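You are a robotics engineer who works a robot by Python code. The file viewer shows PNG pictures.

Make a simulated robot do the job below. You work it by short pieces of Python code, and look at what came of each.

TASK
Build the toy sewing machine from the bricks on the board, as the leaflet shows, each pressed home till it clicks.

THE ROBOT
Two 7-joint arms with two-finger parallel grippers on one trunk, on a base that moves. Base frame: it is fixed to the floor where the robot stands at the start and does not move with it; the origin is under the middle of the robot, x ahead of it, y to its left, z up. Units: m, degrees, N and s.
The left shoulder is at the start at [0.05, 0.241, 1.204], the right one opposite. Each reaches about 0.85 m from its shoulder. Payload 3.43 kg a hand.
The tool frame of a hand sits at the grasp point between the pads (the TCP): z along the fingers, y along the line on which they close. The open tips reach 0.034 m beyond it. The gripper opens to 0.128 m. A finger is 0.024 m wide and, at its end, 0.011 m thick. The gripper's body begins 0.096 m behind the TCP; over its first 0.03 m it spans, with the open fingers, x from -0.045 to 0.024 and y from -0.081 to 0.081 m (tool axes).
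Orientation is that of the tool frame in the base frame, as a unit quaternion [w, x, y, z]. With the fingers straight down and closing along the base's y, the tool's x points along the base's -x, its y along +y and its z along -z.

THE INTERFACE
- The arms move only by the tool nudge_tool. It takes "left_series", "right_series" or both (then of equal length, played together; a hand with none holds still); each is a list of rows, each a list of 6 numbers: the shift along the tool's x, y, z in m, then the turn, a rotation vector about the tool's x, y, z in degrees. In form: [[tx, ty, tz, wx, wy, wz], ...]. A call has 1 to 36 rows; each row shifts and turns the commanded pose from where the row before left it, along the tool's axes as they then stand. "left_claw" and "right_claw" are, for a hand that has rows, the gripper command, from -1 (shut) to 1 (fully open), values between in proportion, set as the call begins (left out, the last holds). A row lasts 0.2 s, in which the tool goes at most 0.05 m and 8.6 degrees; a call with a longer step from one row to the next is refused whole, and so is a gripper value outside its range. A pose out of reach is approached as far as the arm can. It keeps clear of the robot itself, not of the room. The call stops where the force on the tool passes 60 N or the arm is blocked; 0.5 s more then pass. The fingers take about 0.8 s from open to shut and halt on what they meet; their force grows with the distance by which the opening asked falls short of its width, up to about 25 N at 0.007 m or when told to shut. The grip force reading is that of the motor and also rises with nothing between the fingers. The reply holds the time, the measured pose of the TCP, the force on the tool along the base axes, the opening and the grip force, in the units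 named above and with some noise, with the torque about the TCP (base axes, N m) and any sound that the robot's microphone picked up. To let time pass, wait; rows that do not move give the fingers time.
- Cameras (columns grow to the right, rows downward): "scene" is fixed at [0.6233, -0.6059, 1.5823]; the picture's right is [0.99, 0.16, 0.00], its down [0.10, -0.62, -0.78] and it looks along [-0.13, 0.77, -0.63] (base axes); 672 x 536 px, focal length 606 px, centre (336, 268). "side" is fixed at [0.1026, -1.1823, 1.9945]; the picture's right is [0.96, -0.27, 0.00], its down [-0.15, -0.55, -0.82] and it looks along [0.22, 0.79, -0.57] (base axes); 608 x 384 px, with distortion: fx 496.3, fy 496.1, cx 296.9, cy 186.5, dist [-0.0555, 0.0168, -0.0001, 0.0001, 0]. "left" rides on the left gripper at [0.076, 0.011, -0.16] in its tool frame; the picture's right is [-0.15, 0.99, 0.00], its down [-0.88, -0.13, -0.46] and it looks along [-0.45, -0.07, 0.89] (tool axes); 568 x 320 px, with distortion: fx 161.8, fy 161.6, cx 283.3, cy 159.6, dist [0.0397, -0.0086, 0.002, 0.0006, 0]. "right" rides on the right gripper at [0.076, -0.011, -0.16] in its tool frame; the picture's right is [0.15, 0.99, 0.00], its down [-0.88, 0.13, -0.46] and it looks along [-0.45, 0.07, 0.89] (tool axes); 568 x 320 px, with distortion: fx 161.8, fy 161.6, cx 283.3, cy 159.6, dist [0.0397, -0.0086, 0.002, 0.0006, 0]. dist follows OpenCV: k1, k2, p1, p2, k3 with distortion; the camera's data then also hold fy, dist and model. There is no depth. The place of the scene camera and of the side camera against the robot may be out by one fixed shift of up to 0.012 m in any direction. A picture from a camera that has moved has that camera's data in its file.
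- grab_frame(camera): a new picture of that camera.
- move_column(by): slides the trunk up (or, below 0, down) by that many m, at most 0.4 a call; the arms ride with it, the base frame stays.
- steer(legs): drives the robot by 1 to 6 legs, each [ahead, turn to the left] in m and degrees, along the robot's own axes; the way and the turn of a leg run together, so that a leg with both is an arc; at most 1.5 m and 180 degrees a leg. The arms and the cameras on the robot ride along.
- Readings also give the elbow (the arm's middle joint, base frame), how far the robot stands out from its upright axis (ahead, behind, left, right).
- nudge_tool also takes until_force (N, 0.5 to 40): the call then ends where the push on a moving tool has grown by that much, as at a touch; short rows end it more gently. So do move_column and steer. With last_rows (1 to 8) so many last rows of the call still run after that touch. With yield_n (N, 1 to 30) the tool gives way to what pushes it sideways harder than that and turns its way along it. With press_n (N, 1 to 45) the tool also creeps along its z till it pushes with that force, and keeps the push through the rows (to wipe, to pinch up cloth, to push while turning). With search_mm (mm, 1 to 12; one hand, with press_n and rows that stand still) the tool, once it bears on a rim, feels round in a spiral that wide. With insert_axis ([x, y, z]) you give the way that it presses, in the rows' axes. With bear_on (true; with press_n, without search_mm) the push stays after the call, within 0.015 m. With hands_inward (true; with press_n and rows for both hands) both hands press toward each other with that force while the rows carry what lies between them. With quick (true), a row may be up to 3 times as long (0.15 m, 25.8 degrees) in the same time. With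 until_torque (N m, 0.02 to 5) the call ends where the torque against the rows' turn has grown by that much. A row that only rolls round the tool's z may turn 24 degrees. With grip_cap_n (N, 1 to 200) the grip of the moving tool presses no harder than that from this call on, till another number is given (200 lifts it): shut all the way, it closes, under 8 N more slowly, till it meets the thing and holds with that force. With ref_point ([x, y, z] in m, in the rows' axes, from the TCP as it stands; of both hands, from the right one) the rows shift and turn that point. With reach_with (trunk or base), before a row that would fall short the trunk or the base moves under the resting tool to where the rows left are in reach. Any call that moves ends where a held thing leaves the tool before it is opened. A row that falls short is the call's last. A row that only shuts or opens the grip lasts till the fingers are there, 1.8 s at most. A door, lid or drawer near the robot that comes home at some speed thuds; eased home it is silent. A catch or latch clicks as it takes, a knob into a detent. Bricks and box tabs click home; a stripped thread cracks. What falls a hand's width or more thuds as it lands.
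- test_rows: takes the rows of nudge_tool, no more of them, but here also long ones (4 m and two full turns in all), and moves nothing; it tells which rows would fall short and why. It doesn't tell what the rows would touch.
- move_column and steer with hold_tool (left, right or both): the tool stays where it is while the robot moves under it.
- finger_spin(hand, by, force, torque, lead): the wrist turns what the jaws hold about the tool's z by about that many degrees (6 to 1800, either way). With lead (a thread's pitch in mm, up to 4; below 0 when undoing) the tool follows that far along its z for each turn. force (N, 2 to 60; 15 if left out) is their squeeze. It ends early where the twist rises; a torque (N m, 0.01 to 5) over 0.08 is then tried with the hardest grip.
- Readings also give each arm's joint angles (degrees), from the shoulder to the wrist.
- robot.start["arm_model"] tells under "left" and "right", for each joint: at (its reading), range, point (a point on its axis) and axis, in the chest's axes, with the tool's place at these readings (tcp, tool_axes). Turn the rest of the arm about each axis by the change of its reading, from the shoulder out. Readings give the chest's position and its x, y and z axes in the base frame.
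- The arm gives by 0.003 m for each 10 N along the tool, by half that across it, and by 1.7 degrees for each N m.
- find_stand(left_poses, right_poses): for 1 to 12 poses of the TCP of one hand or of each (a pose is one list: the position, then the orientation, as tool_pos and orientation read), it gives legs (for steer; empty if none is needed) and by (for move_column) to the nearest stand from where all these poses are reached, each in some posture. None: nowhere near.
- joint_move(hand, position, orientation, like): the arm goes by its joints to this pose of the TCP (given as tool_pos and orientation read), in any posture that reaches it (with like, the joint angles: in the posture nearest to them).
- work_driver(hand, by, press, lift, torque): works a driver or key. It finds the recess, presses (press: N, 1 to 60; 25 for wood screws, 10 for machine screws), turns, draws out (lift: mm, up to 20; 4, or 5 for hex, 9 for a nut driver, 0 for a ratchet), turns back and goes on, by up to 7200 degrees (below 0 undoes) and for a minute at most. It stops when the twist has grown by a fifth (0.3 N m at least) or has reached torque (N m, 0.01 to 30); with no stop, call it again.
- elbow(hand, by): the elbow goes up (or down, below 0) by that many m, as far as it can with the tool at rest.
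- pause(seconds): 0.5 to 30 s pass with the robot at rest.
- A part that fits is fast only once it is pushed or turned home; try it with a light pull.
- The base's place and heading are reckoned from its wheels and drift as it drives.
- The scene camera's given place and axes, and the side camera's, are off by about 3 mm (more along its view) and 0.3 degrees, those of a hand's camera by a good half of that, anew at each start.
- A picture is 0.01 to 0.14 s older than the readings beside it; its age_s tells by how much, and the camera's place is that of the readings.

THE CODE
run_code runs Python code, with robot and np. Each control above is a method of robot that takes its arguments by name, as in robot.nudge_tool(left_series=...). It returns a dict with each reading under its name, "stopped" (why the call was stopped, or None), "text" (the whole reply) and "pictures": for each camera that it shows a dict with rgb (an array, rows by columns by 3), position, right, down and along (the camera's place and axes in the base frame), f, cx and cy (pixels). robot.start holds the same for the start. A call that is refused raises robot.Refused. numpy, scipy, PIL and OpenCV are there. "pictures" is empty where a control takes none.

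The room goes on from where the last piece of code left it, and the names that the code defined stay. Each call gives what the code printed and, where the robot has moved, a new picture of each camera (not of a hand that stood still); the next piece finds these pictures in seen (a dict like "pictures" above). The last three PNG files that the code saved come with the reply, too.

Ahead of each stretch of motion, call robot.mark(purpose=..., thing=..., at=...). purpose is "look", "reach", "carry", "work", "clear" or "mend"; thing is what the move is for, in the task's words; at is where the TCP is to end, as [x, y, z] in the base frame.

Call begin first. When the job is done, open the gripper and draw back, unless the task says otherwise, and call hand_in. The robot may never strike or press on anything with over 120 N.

Request:
begin()

```text
The code runs in /workdir/runs/start0.
time_s: 0.0
left_tool_pos: [0.365, 0.3878, 1.0906]
left_orientation: [0.0, 0.0, 1.0, 0.0]
left_contact_force: [0.2, 0.1, -0.6]
left_ft_torque: [-0.05, 0.02, 0.0]
left_gripper_width: 0.1281
left_gripper_force: 0.1
left_joint angles: [-9.2, 117.0, 16.7, 113.5, 116.8, -85.0, 28.4]
left_elbow: [0.0936, 0.5179, 1.3452]
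right_tool_pos: [0.419, -0.3368, 1.0865]
right_orientation: [0.0, 0.002, 1.0, 0.0]
right_contact_force: [-0.4, 0.5, -0.3]
right_ft_torque: [-0.02, 0.0, -0.01]
right_gripper_width: 0.1281
right_gripper_force: 0.1
right_joint angles: [93.4, 64.7, -72.0, 106.0, -82.4, 109.8, -137.1]
right_elbow: [0.1981, -0.5144, 1.2187]
trunk travel left (down, up): [-0.375, 0.026]
robot x, y, heading: [-0.0019, -0.0004, 0.2]
stands out: [0.467, 0.28, 0.588, 0.58]
chest position: [0.0017, -0.0004, 1.2036]
chest axes: [[1.0, 0.0, 0.0], [0.0, 1.0, 0.0], [0.0, 0.0, 1.0]]
at 0 s; pictures: scene, right, left, side
```

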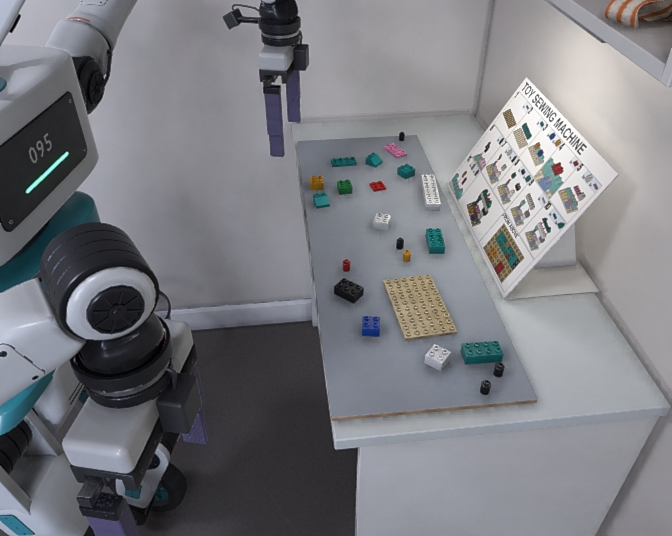

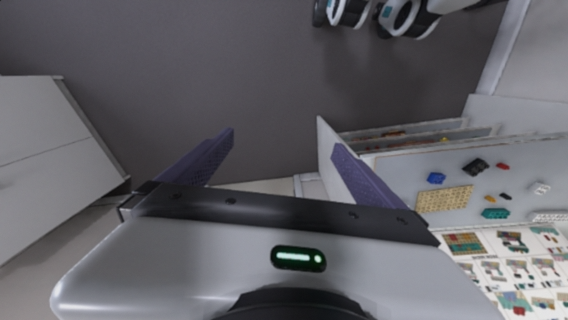

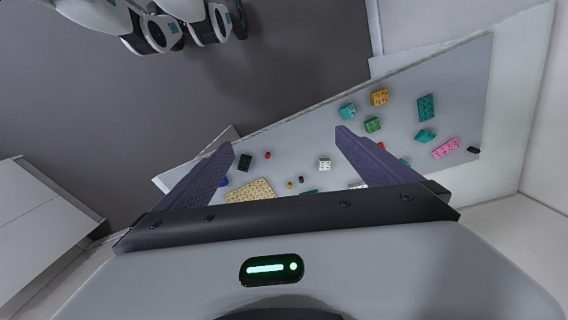

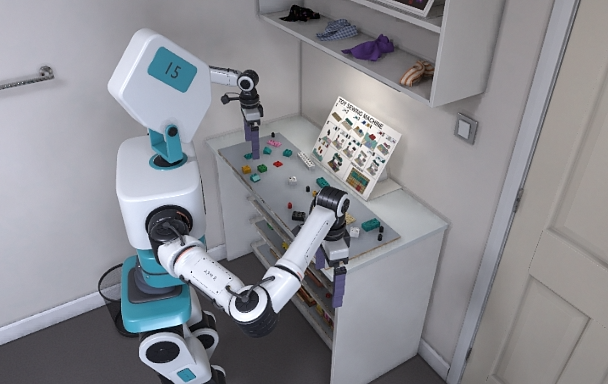

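```python
import os, json
from PIL import Image
print(os.getcwd(), os.listdir('.'))
print(robot.start.keys())
for k,v in robot.start['pictures'].items():
    print(k, {a:(b if a!='rgb' else b.shape) for a,b in v.items()})
print(robot.start['arm_model'])
def crop(img, box, s, name):
    im=Image.fromarray(img).crop(box); im=im.resize((int(im.width*s),int(im.height*s)),Image.LANCZOS); im.save(name); return im
P=robot.start['pictures']
crop(P['scene']['rgb'],(440,65,630,310),5,'a.png')
crop(P['scene']['rgb'],(290,120,550,420),4,'b.png')
crop(P['side']['rgb'],(300,85,410,205),8,'c.png')
```

```text
/workdir/runs/start0 ['now.json', '.link', '.new', '.mark', '.shown', 'printed.txt', 'pics']
dict_keys(['stopped', 'text', 'time_s', 'left_tool_pos', 'left_orientation', 'left_contact_force', 'left_ft_torque', 'left_gripper_width', 'left_gripper_force', 'left_joint angles', 'left_elbow', 'right_tool_pos', 'right_orientation', 'right_contact_force', 'right_ft_torque', 'right_gripper_width', 'right_gripper_force', 'right_joint angles', 'right_elbow', 'trunk travel left (down, up)', 'robot x, y, heading', 'stands out', 'chest position', 'chest axes', 'pictures', 'arm_model'])
scene {'position': array([ 0.6233, -0.6059,  1.5823]), 'right': array([0.9867, 0.1628, 0.    ]), 'down': array([ 0.1026, -0.6216, -0.7766]), 'along': array([-0.1265,  0.7662, -0.63  ]), 'f': 605.7, 'cx': 336.0, 'cy': 268.0, 'age_s': 0.104, 'rgb': (536, 672, 3)}
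right {'position': array([ 0.3436, -0.348 ,  1.2474]), 'right': array([-0.1438,  0.9896,  0.002 ]), 'down': array([0.8811, 0.1271, 0.4555]), 'along': array([ 0.4505,  0.0673, -0.8902]), 'f': 161.8, 'cx': 283.3, 'cy': 159.6, 'fy': 161.6, 'dist': array([ 0.0397, -0.0086,  0.002 ,  0.0006,  0.    ]), 'model': 'radial', 'age_s': 0.122, 'rgb': (320, 568, 3)}
left {'position': array([0.288 , 0.3998, 1.252 ]), 'right': array([ 1.476e-01,  9.890e-01, -5.000e-04]), 'down': array([ 0.8809, -0.1312,  0.4546]), 'along': array([ 0.4496, -0.0676, -0.8907]), 'f': 161.8, 'cx': 283.3, 'cy': 159.6, 'fy': 161.6, 'dist': array([ 0.0397, -0.0086,  0.002 ,  0.0006,  0.    ]), 'model': 'radial', 'age_s': 0.125, 'rgb': (320, 568, 3)}
side {'position': array([ 0.1026, -1.1823,  1.9945]), 'right': array([ 0.9631, -0.2691,  0.    ]), 'down': array([-0.1535, -0.5494, -0.8214]), 'along': array([ 0.2211,  0.7911, -0.5704]), 'f': 496.3, 'cx': 296.9, 'cy': 186.5, 'fy': 496.1, 'dist': array([-0.0555,  0.0168, -0.0001,  0.0001,  0.    ]), 'model': 'radial', 'age_s': 0.102, 'rgb': (384, 608, 3)}
{'left': {'at': [-9.19, 116.96, 16.66, 113.47, 116.85, -85.0, 28.42], 'range': [[-66.0, 170.0], [-23.0, 147.0], [-147.0, 147.0], [2.0, 144.0], [-164.0, 164.0], [-115.0, 115.0], [-172.0, 172.0]], 'point': [[0.05, 0.1768, 0.0], [0.05, 0.2412, 0.0], [0.0567, 0.324, 0.0416], [0.0922, 0.5149, 0.1407], [0.1855, 0.4847, 0.1413], [0.3642, 0.3879, 0.1235], [0.3642, 0.3879, 0.0685]], 'axis': [[0.0, -1.0, 0.0], [0.9872, 0.0, -0.1597], [-0.0724, -0.8913, -0.4475], [0.1465, 0.4343, -0.8888], [-0.8761, 0.4742, 0.0872], [-0.476, -0.8795, -0.0001], [0.0, -0.0001, 1.0]], 'slides': [False, False, False, False, False, False, False], 'tcp': [0.3642, 0.388, -0.1125], 'tool_axes': [[-1.0, 0.0, 0.0], [0.0, 1.0, 0.0001], [0.0, 0.0001, -1.0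]]}, 'right': {'at': [93.41, 64.71, -72.01, 105.96, -82.44, 109.77, -137.13], 'range': [[-66.0, 170.0], [-23.0, 147.0], [-147.0, 147.0], [2.0, 144.0], [-164.0, 164.0], [-115.0, 115.0], [-172.0, 172.0]], 'point': [[0.05, -0.1767, 0.0], [0.05, -0.2411, 0.0], [0.0897, -0.3252, 0.0024], [0.199, -0.5133, 0.0151], [0.2781, -0.4671, 0.05], [0.4189, -0.3367, 0.1191], [0.4189, -0.3366, 0.0641]], 'axis': [[0.0, -1.0, 0.0], [0.0595, 0.0, -0.9982], [0.4265, -0.9041, 0.0254], [-0.3353, -0.132, 0.9328], [0.6904, 0.6393, 0.3386], [-0.6796, 0.7336, 0.0006], [-0.0001, 0.0007, -1.0]], 'slides': [False, False, False, False, False, False, False], 'tcp': [0.4189, -0.3365, -0.1169], 'tool_axes': [[-1.0, 0.001, 0.0001], [0.001, 1.0, 0.0007], [-0.0001, 0.0007, -1.0]]}}
at 0 s; pictures: a.png, b.png, c.png
```

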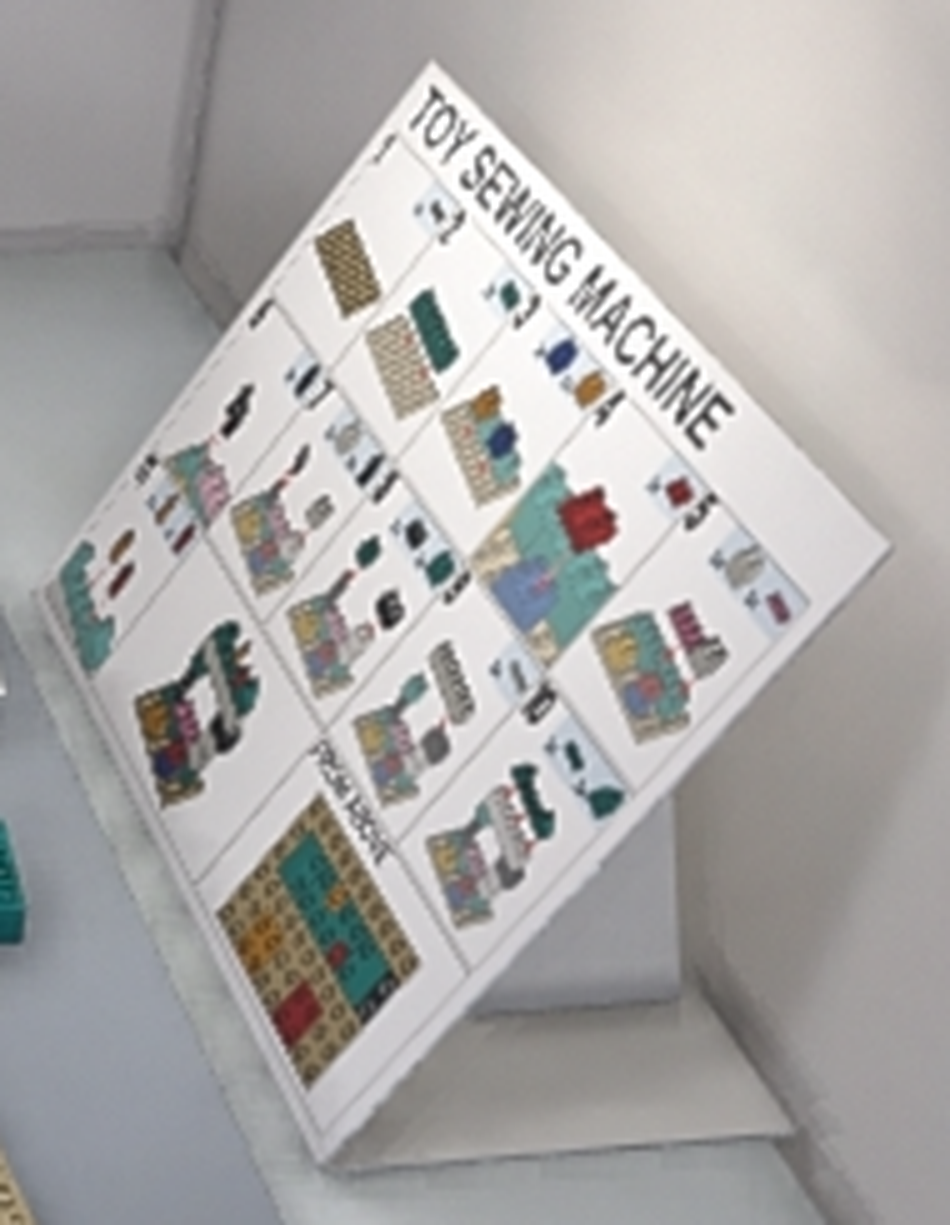

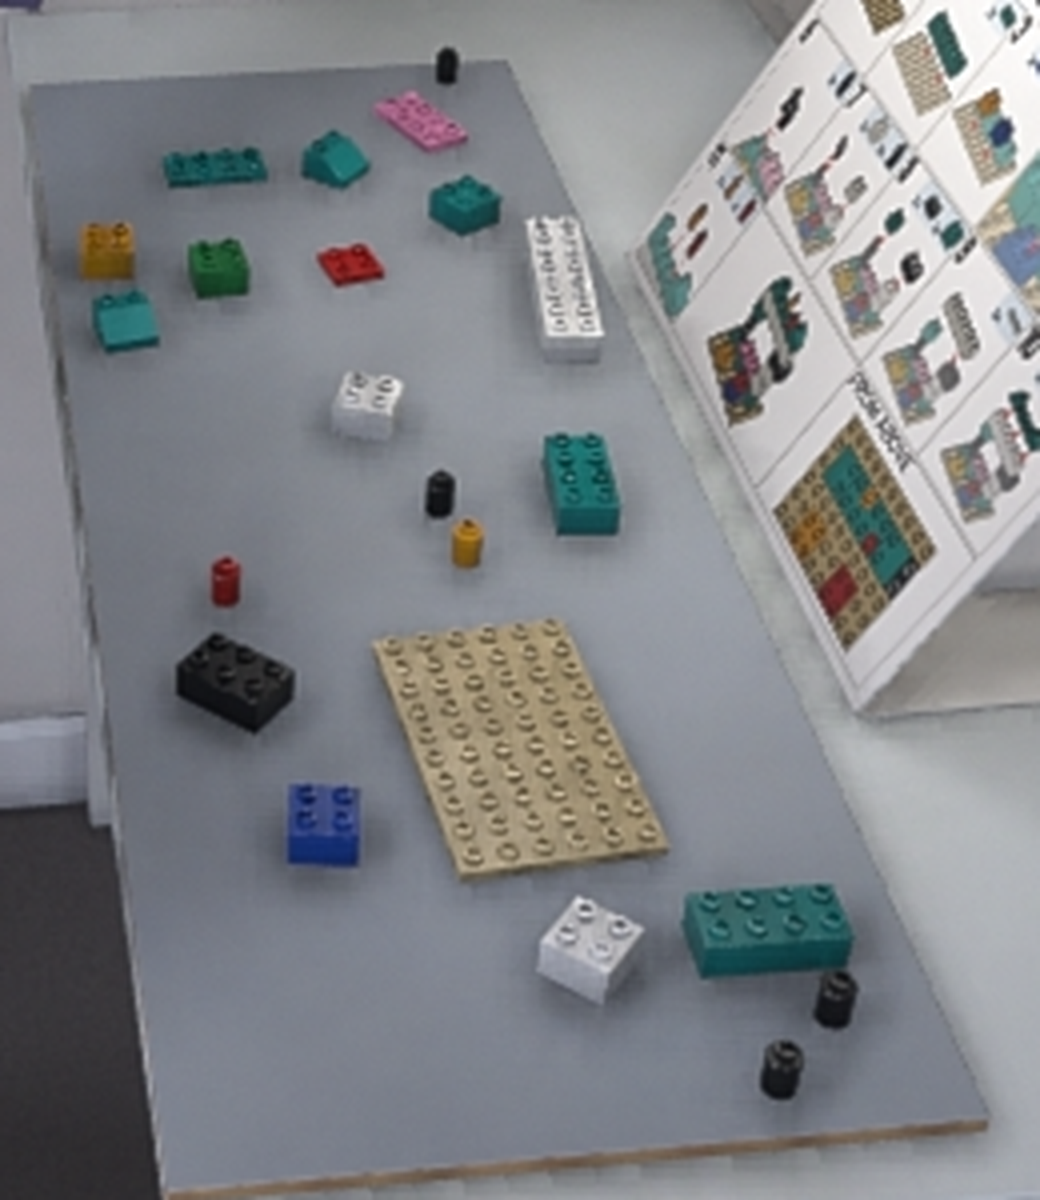

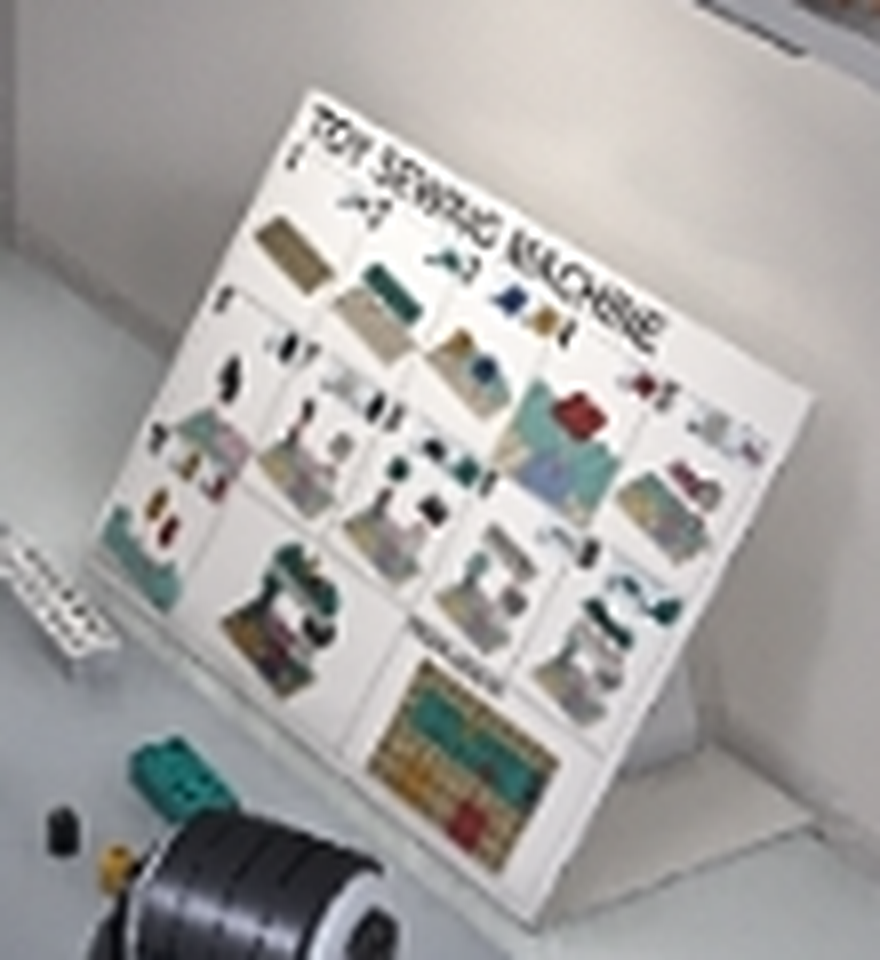

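```python
import cv2, time
from scipy.spatial.transform import Rotation as Rot
from scipy.optimize import least_squares
def camK(c):
    K=np.array([[c['f'],0,c['cx']],[0,c.get('fy',c['f']),c['cy']],[0,0,1.]]); d=np.array(c.get('dist',np.zeros(5)),float); return K,d
def camR(c):
    M=np.array([c['right'],c['down'],c['along']],float); u,s,vt=np.linalg.svd(M); return u@vt
def proj(c,X):
    X=np.atleast_2d(np.array(X,float)); K,d=camK(c); Xc=(X-c['position'])@camR(c).T
    uv,_=cv2.projectPoints(Xc.reshape(-1,1,3),np.zeros(3),np.zeros(3),K,d); return uv.reshape(-1,2)
def ray(c,uv):
    K,d=camK(c); uv=np.atleast_2d(np.array(uv,float))
    n=cv2.undistortPointsIter(uv.reshape(-1,1,2),K,d,None,None,(3,50,1e-9)).reshape(-1,2)
    r=np.c_[n,np.ones(len(n))]@camR(c); return r/np.linalg.norm(r,axis=1,keepdims=True)
def onz(c,uv,z):
    r=ray(c,uv); t=(z-c['position'][2])/r[:,2]; return c['position']+r*t[:,None]
def tri(obs):
    A=np.zeros((3,3));b=np.zeros(3)
    for c,uv in obs:
        r=ray(c,uv)[0]; M=np.eye(3)-np.outer(r,r); A+=M;b+=M@c['position']
    X=np.linalg.solve(A,b); return X,[np.round(proj(c,X)[0]-uv,1) for c,uv in obs]
r=robot.grab_frame(camera='scene'); print(r.keys(), r['text'])
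def avg(cam,n=8):
    ims=[];c=None
    for i in range(n):
        r=robot.grab_frame(camera=cam); c=r['pictures'][cam]; ims.append(c['rgb'].astype(np.float32))
    c=dict(c); c['f32']=np.mean(ims,0); c['rgb']=np.clip(c['f32']+.5,0,255).astype(np.uint8); c['sd']=np.std(ims,0).mean(); return c
t=time.time()
S0=avg('scene',16); D0=avg('side',16); L0=avg('left',8); R0=avg('right',8)
print(time.time()-t,S0['sd'],D0['sd'],L0['sd'],R0['sd'])
src=np.float32([[440+432/5,65+62/5],[440+892/5,65+545/5],[440+325/5,65+1165/5],[440+30/5,65+590/5]])-0.5
W,H=1500,1150
Hm=cv2.getPerspectiveTransform(src,np.float32([[0,0],[W,0],[W,H],[0,H]]))
Image.fromarray(cv2.warpPerspective(S0['rgb'],Hm,(W,H),flags=cv2.INTER_CUBIC)).save('a.png')
crop(R0['rgb'],(400,130,568,320),6,'b.png')
crop(L0['rgb'],(200,30,510,220),4,'c.png')
```

```text
dict_keys(['stopped', 'text', 'taken', 'pictures']) taken
31.64251184463501 0.72857475 0.7346742 6.0350432 5.795165
at 0 s; pictures: a.png, b.png, c.png
```

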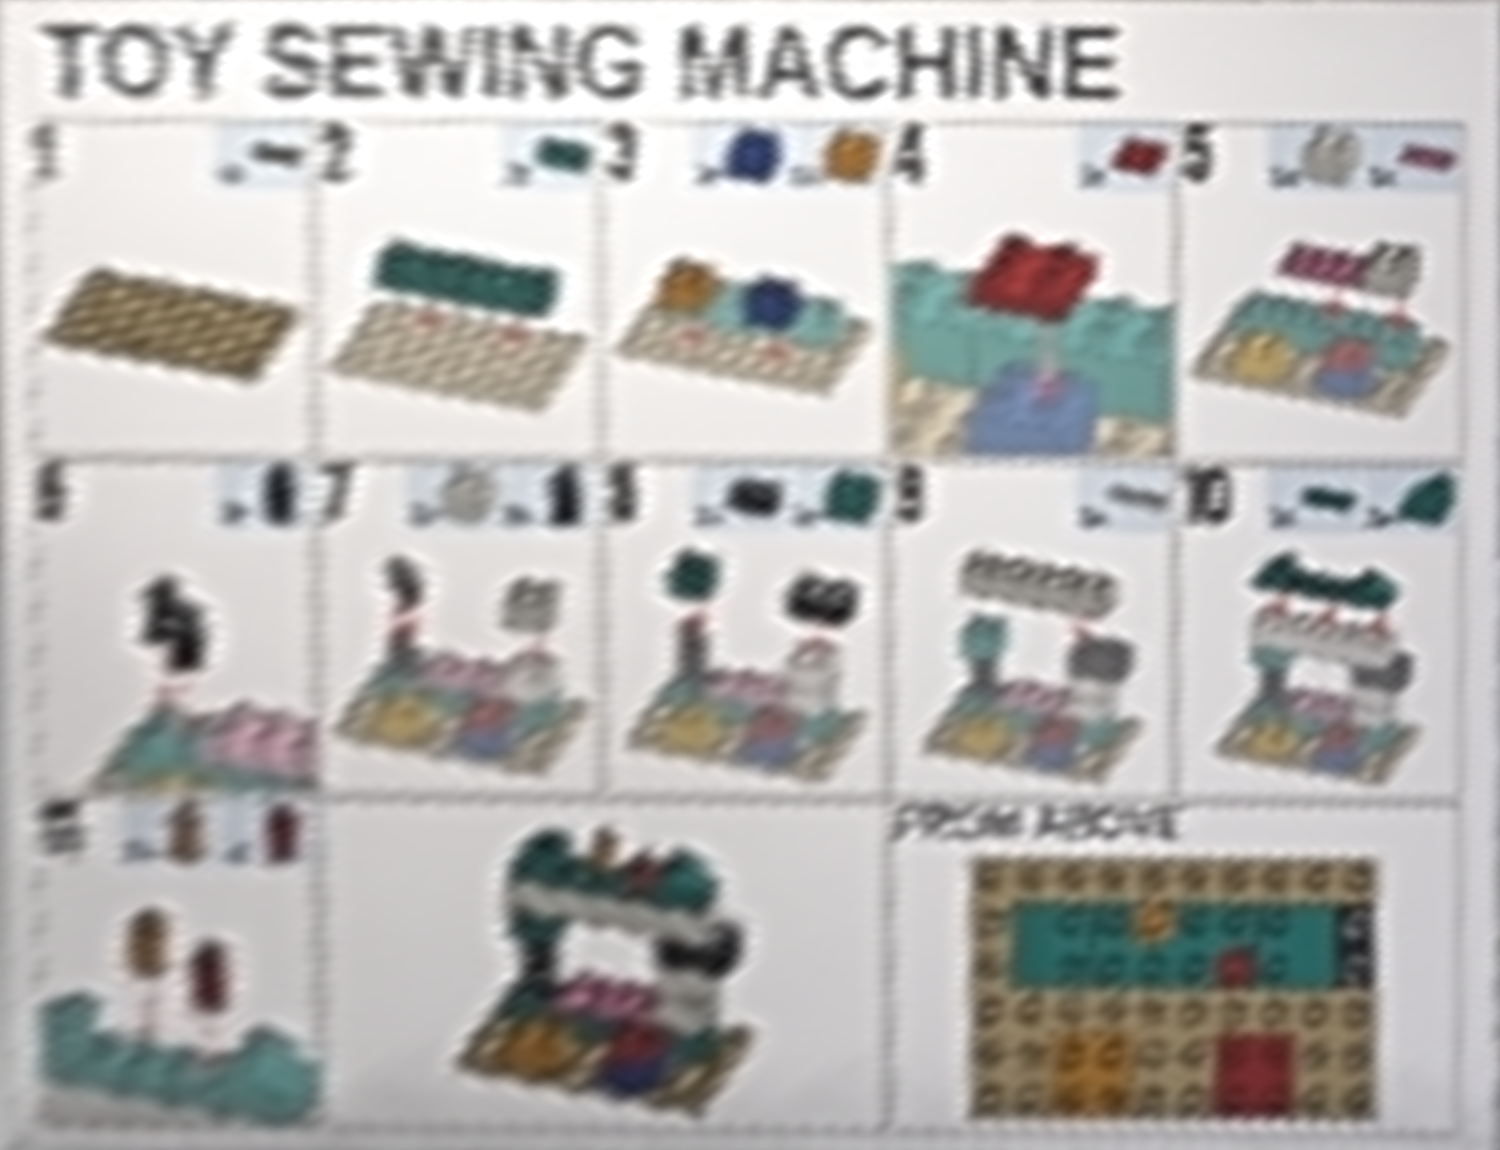

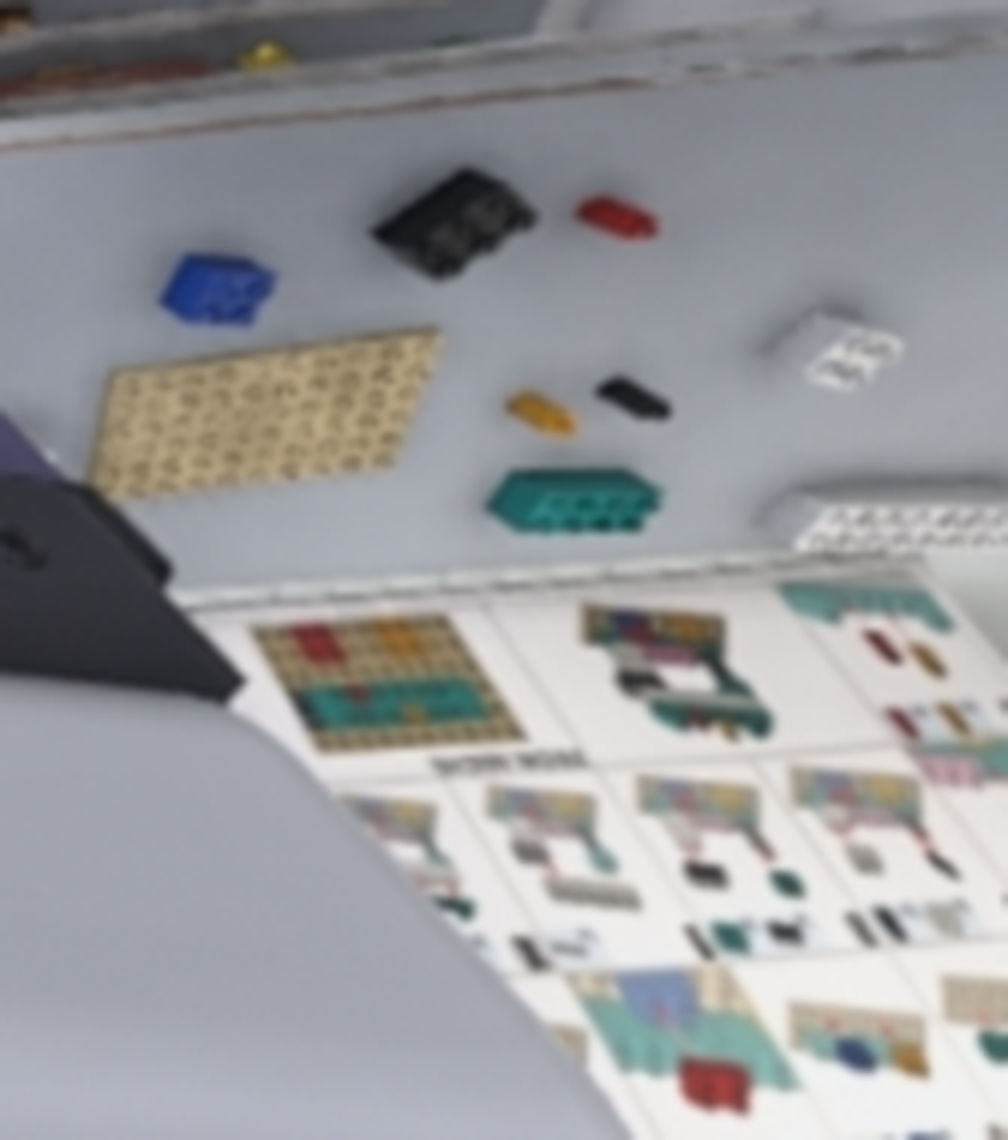

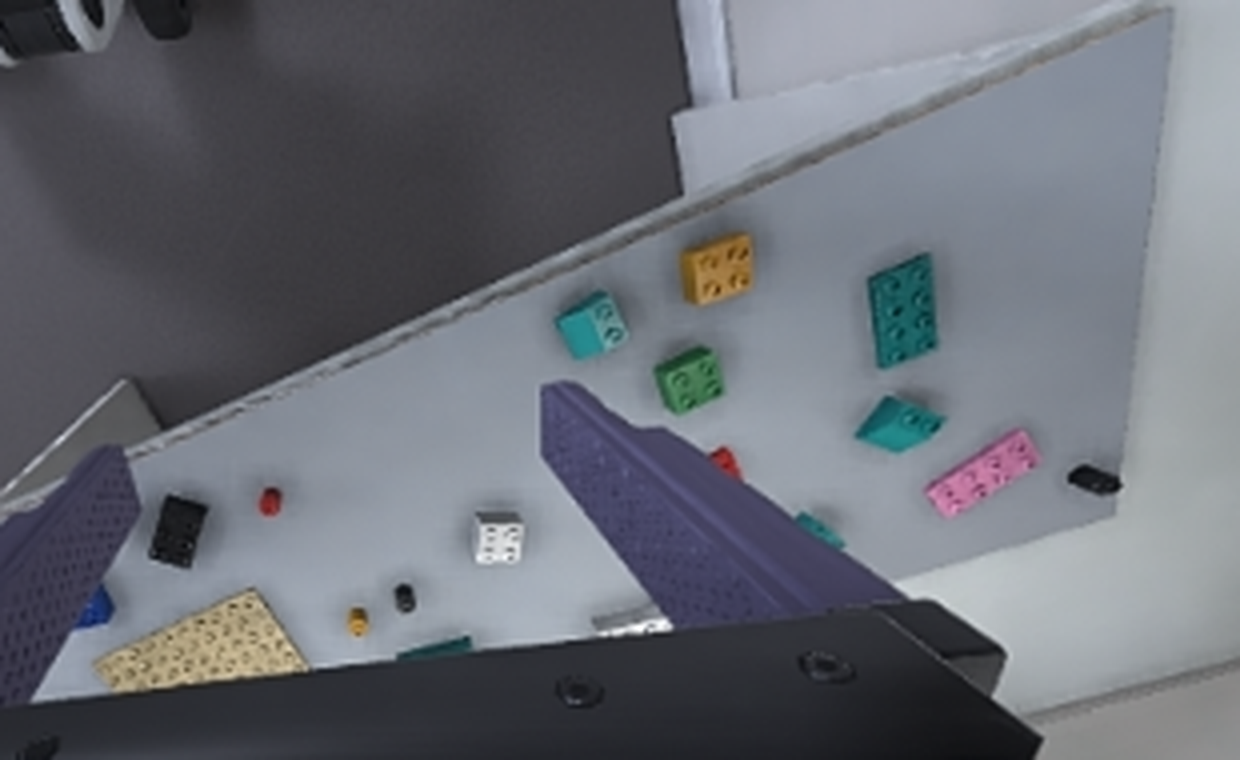

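```python
def grid(c,box,s,name,step=10,pts=None):
    from PIL import ImageDraw
    img=c['rgb'] if isinstance(c,dict) else c
    im=Image.fromarray(img).crop(box); im=im.resize((int(im.width*s),int(im.height*s)),Image.BICUBIC); d=ImageDraw.Draw(im)
    if step:
        for x in range((box[0]//step+1)*step,box[2],step):
            X=(x+.5-box[0])*s; d.line([X,0,X,8],fill=(255,255,0)); d.text((X-8,10),str(x),fill=(255,255,0))
        for y in range((box[1]//step+1)*step,box[3],step):
            Y=(y+.5-box[1])*s; d.line([0,Y,8,Y],fill=(255,255,0)); d.text((10,Y-5),str(y),fill=(255,255,0))
    if pts is not None:
        for u,v in pts:
            X=(u+.5-box[0])*s;Y=(v+.5-box[1])*s; d.line([X-3,Y,X+3,Y],fill=(255,0,255)); d.line([X,Y-3,X,Y+3],fill=(255,0,255))
    if name: im.save(name)
    return im
# board corners
sc=lambda x,y:(290+x/4-.5,120+y/4-.5)
lc=lambda x,y:(200+x/4-.5,30+y/4-.5)
rc=lambda x,y:(400+x/6-.5,130+y/6-.5)
print('far front',tri([(S0,sc(28,87)),(L0,lc(1172,8))]))
print('far back',tri([(S0,sc(510,60)),(L0,lc(1115,515))]))
print('plate FL',tri([(S0,sc(372,642)),(L0,lc(254,589)),(R0,rc(442,328))]))
print('plate FR',tri([(S0,sc(461,877)),(L0,lc(94,663)),(R0,rc(112,372))]))
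print('plate BL',tri([(S0,sc(563,619)),(R0,rc(392,466))]))
grid(D0,(205,125,415,275),6,'a.png')
grid(S0,(370,260,470,350),10,'b.png')
```

```text
far front (array([0.27499579, 0.84195997, 0.81724492]), [array([-0.5,  0.2]), array([0.3, 0.6])])
far back (array([0.59250485, 0.93579201, 0.81270295]), [array([-1. ,  1.5]), array([1.9, 1.2])])
plate FL (array([0.56369819, 0.29449388, 0.81448765]), [array([-1.5,  3.6]), array([0.6, 0.8]), array([2.5, 0.8])])
plate FR (array([0.61774587, 0.14436711, 0.81325268]), [array([-2.1,  3.7]), array([0.6, 0.9]), array([1.8, 0.8])])
plate BL (array([0.65878779, 0.33872026, 0.80799566]), [array([0.5, 2.7]), array([2.4, 0.6])])
at 0 s; pictures: a.png, b.png
```

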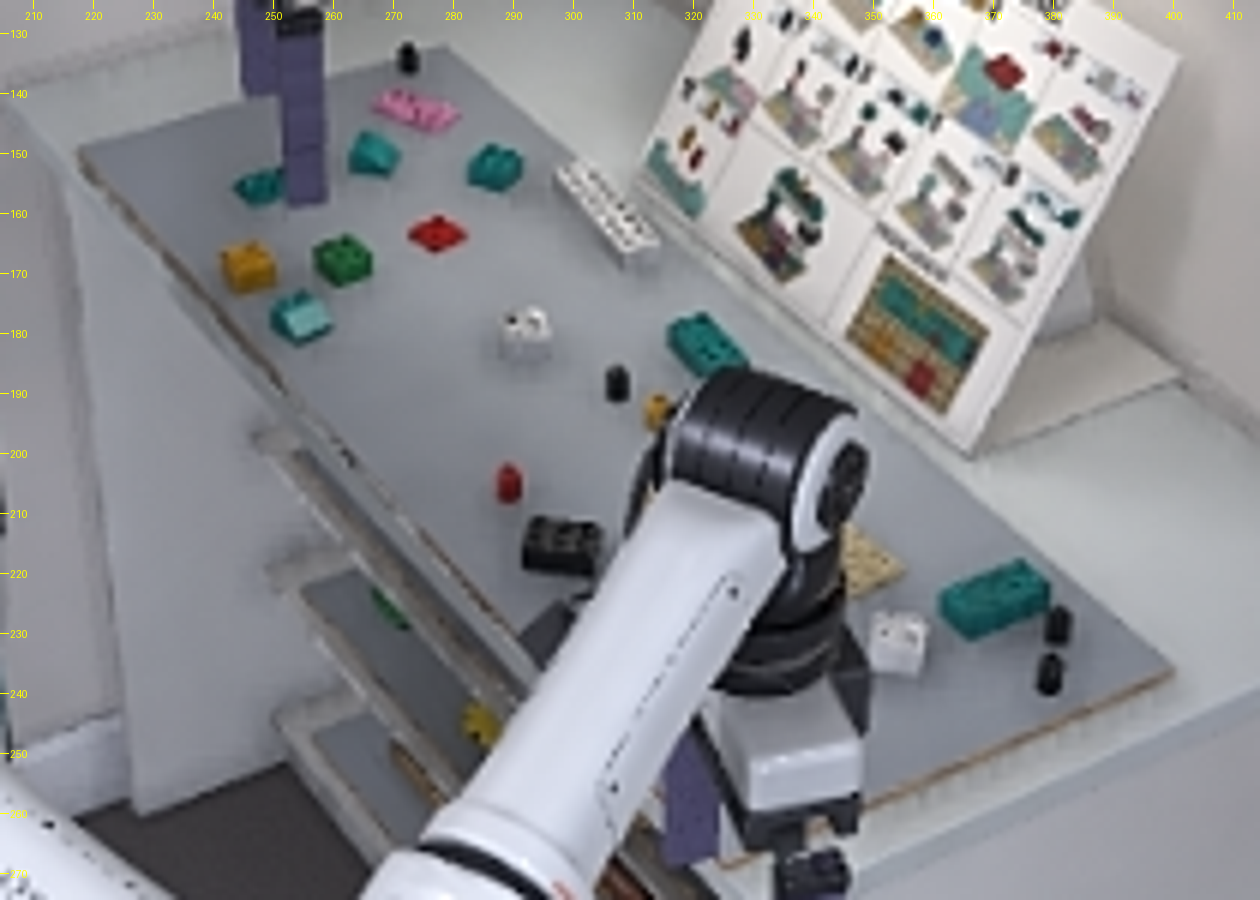

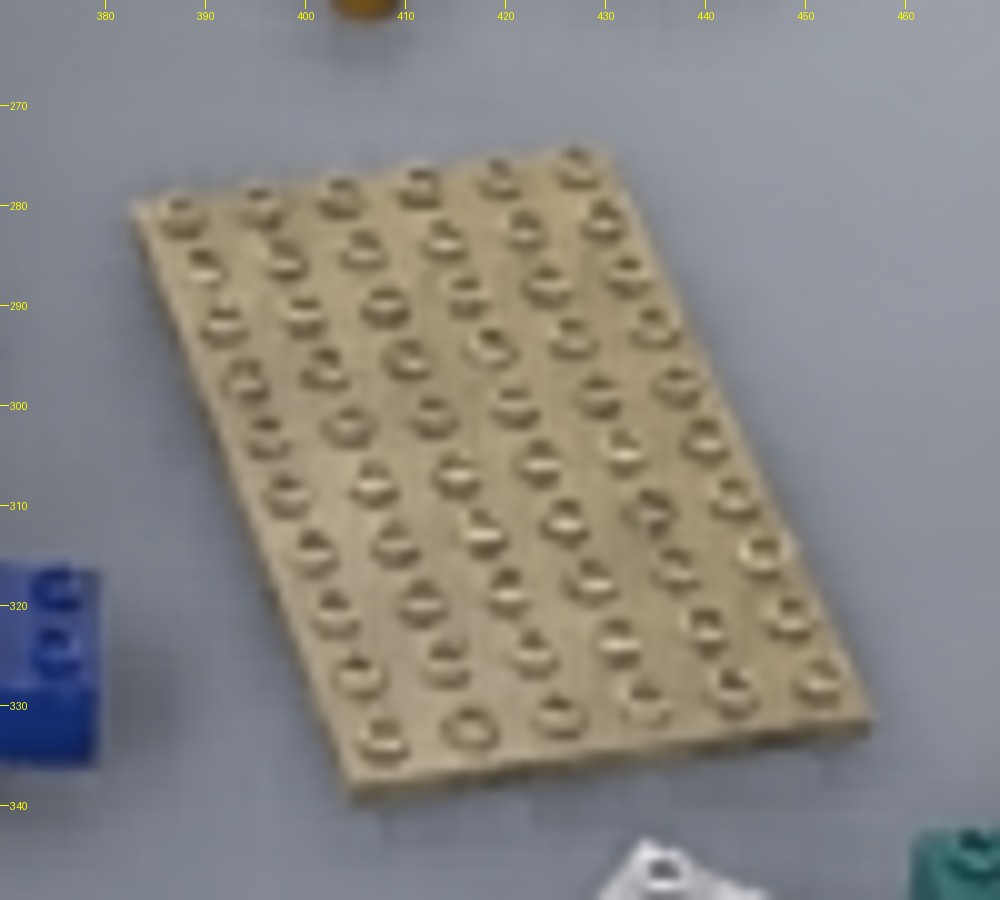

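```python
def topview(c,z,xr,yr,res,name=None,ang=0):
    # picture: up = +x, left = +y
    xs=np.arange(xr[1],xr[0],-res); ys=np.arange(yr[1],yr[0],-res)
    Y,X=np.meshgrid(ys,xs); a=np.radians(ang)
    Pw=np.stack([X*np.cos(a)-Y*np.sin(a),X*np.sin(a)+Y*np.cos(a),np.full_like(X,z)],-1).reshape(-1,3)
    uv=fproj(c,Pw).reshape(X.shape+(2,)).astype(np.float32)
    im=cv2.remap(c['rgb'],uv[...,0],uv[...,1],cv2.INTER_CUBIC)
    if name: Image.fromarray(im).save(name)
    return im
def fproj(c,X):
    X=np.atleast_2d(np.array(X,float)); K,d=camK(c); Xc=(X-c['position'])@camR(c).T
    z=np.maximum(Xc[:,2],1e-3); x=Xc[:,0]/z;y=Xc[:,1]/z; r2=np.minimum(x*x+y*y,5.5)
    k=1+d[0]*r2+d[1]*r2*r2+d[4]*r2**3
    xd=x*k+2*d[2]*x*y+d[3]*(r2+2*x*x); yd=y*k+d[2]*(r2+2*y*y)+2*d[3]*x*y
    return np.c_[K[0,0]*xd+K[0,2],K[1,1]*yd+K[1,2]]
for n,p in dict(nearfront=(166,1195),nearback=(988,1120),farfront=(28,87),farback=(510,60),pFL=(372,642),pFR=(461,877),pBL=(563,619),pBR=(668,847)).items():
    print(n,onz(S0,sc(*p),0.812).round(4))
dc=lambda x,y:(300+x/8-.5,85+y/8-.5)
s5=lambda x,y:(440+x/5-.5,65+y/5-.5)
for n,a,b in [('TL',s5(432,62),dc(312,90)),('TR',s5(892,545),dc(817,395)),('BR',s5(325,1165),dc(533,930)),('BL',s5(30,590),dc(80,570))]:
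    print(n,tri([(S0,a),(D0,b)]))
im=topview(S0,0.825,(0.48,0.9),(-0.2,0.76),0.0006,'a.png',17)
grid(D0,(60,0,520,384),2.5,'b.png',step=20)
for h in ['left','right']: print(robot.test_rows(**{h+'_series':[[-0.2,0,0.2,0,0,0]]})['text'])
```

```text
nearfront [[ 0.5211 -0.0341  0.812 ]]
nearback [[0.8378 0.055  0.812 ]]
farfront [[0.2735 0.8534 0.812 ]]
farback [[0.5945 0.947  0.812 ]]
pFL [[0.5652 0.3088 0.812 ]]
pFR [[0.6206 0.1552 0.812 ]]
pBL [[0.6573 0.342  0.812 ]]
pBR [[0.7105 0.1889 0.812 ]]
TL (array([0.81685898, 0.69812919, 1.08656477]), [array([-0.1,  0.1]), array([ 0. , -0.1])])
TR (array([0.93038875, 0.3046029 , 1.08861618]), [array([-0.1,  0.1]), array([ 0. , -0.1])])
BR (array([0.79785229, 0.28124001, 0.81992533]), [array([0.1, 1.6]), array([-0.2, -0.7])])
BL (array([0.67624523, 0.65843045, 0.83179556]), [array([-0.5,  2.1]), array([ 0. , -1.1])])
left hand would fall short: row 1 (row 1: joint 1, 2 at its end (1 is at the shoulder); short by 0.014 m and 0.0 degrees; another posture of the arm reaches the last pose; with reach_with the robot looks for a place from which the rows are in reach)
every row is in reach
at 0 s; pictures: scene, side, a.png, b.png
```

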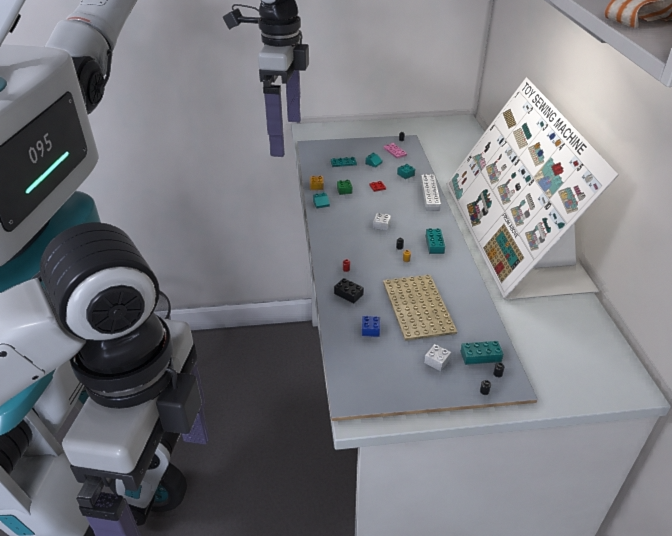

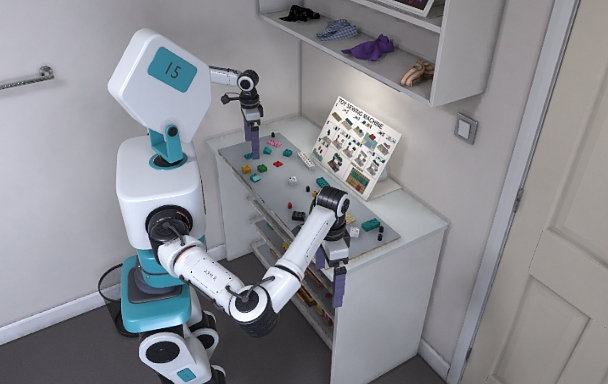

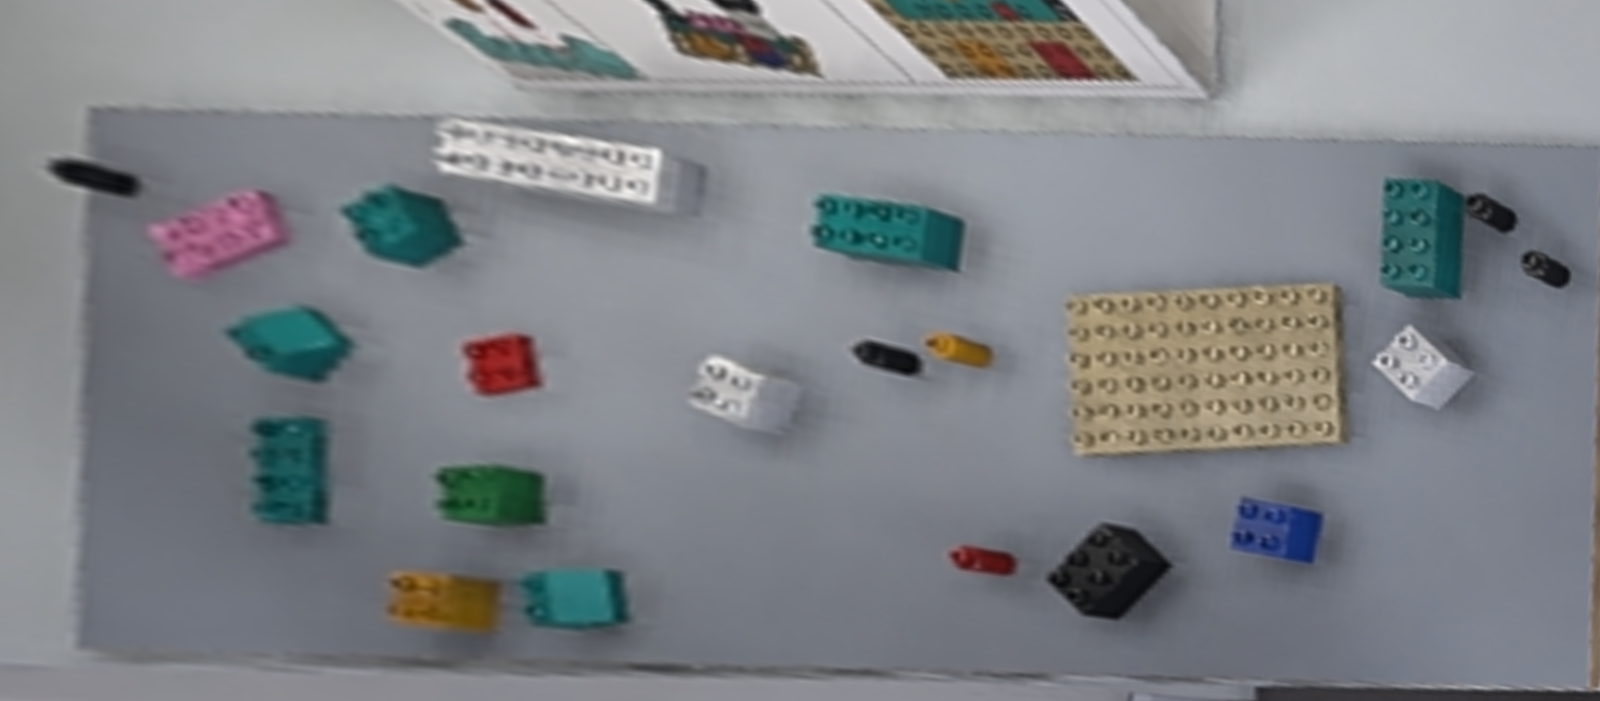

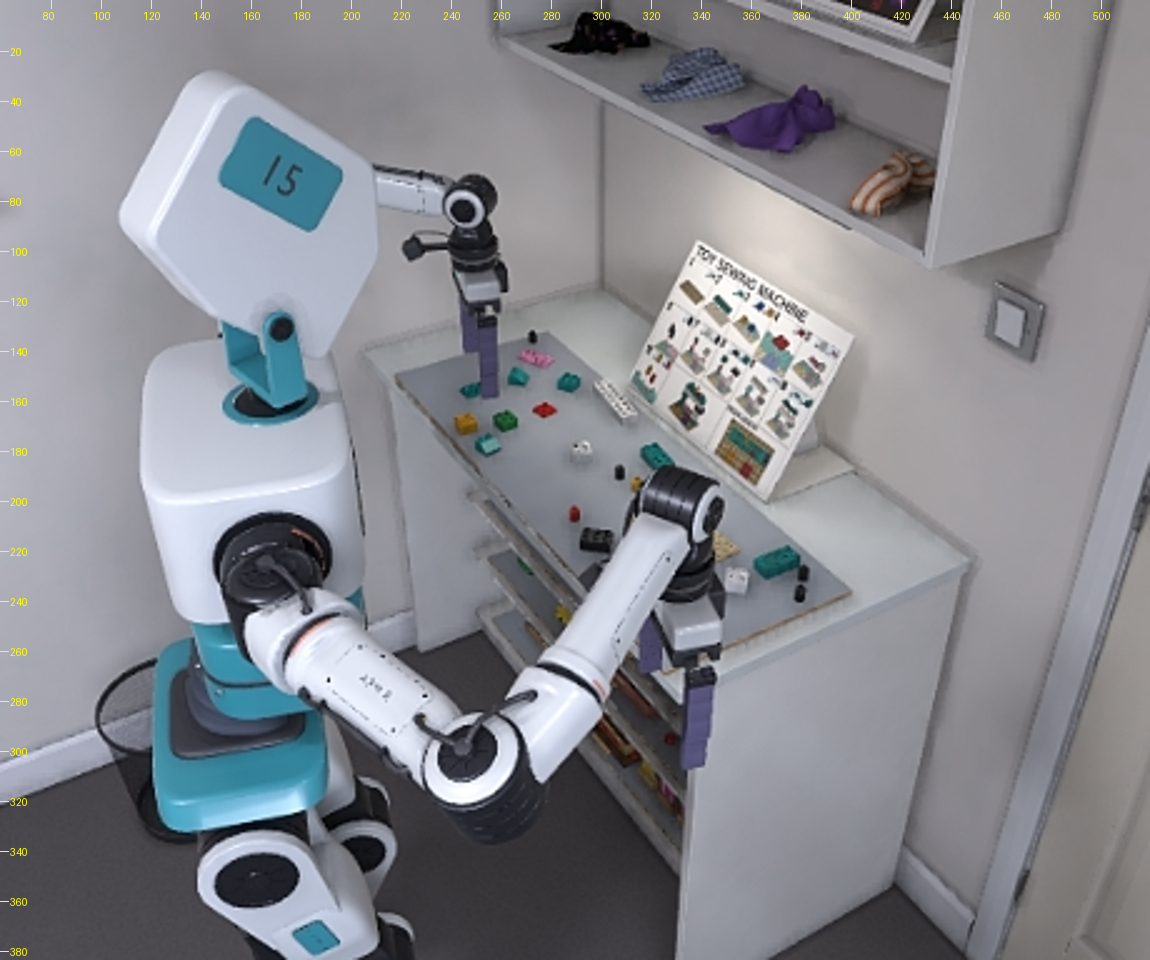

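```python
import shutil
print(shutil.which('gcc'),shutil.which('cc'),os.cpu_count())
try:
    import numba; print('numba')
except Exception as e: print(e)
TA=np.radians(15.7); U=np.array([np.cos(TA),np.sin(TA),0]); V=np.array([-np.sin(TA),np.cos(TA),0])
def uvz(X): X=np.array(X); return np.stack([X@U,X@V,X[...,2]],-1).round(3)
d2=lambda x,y:(60+x/2.5-.5,y/2.5-.5)
# shelf front bottom edge: line along V; intersect planes
def line_uz(obs):
    A=[];b=[]
    for c,p in obs:
        r=ray(c,p)[0]; o=c['position']; n=np.array([r[2],-(r@U)]); A.append(n); b.append(n@[o@U,o[2]])
    return np.linalg.lstsq(np.array(A),np.array(b),rcond=None)[0]
print('wall corner table',uvz(onz(D0,d2(972,566),0.805)),uvz(onz(D0,d2(603,288),0.805)),uvz(onz(D0,d2(362,352),0.805)))
r=ray(D0,d2(1062,230))[0]; t=(1.03-D0['position']@U)/(r@U); Pw=D0['position']+t*r; print('shelf wall pt',uvz(Pw))
print('shelf front',uvz(onz(D0,[d2(930,268),d2(498,45)],Pw[2])))
print('scene shelf',uvz(onz(S0,[(545,0),(671,88)],Pw[2])))
print('bin',uvz(onz(D0,[d2(180,830)],0)),uvz(onz(D0,[d2(100,720),d2(155,660)],0.3)))
print('cab floor',uvz(onz(D0,[d2(420,680),d2(895,885)],0)))
crop(L0['rgb'],(0,0,300,100),5,'a.png'); crop(R0['rgb'],(290,0,568,130),5,'b.png'); crop(S0['rgb'],(0,300,250,536),4,'c.png')
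print('wheel tri', onz(L0,[(243,35),(238,10),(215,42),(160,53)],0.1).round(3), onz(S0,[(185,490)],0.1))
```

```text
None None 2
No module named 'numba'
wall corner table [[ 1.023 -0.224  0.805]] [[1.034 0.859 0.805]] [[0.489 0.868 0.805]]
shelf wall pt [ 1.03  -0.242  1.359]
shelf front [[ 0.807 -0.238  1.359]
 [ 0.797  0.836  1.359]]
scene shelf [[ 0.795  0.038  1.359]
 [ 0.804 -0.249  1.359]]
bin [[-0.095  0.632  0.   ]] [[-0.17   0.691  0.3  ]
 [-0.037  0.799  0.3  ]]
cab floor [[ 0.497  0.771 -0.   ]
 [ 1.037 -0.206  0.   ]]
wheel tri [[ 0.051  0.204  0.1  ]
 [-0.056  0.206  0.1  ]
 [ 0.059  0.036  0.1  ]
 [ 0.066 -0.299  0.1  ]] [[0.0806506  0.20085499 0.1       ]]
at 0 s; pictures: a.png, b.png, c.png
```

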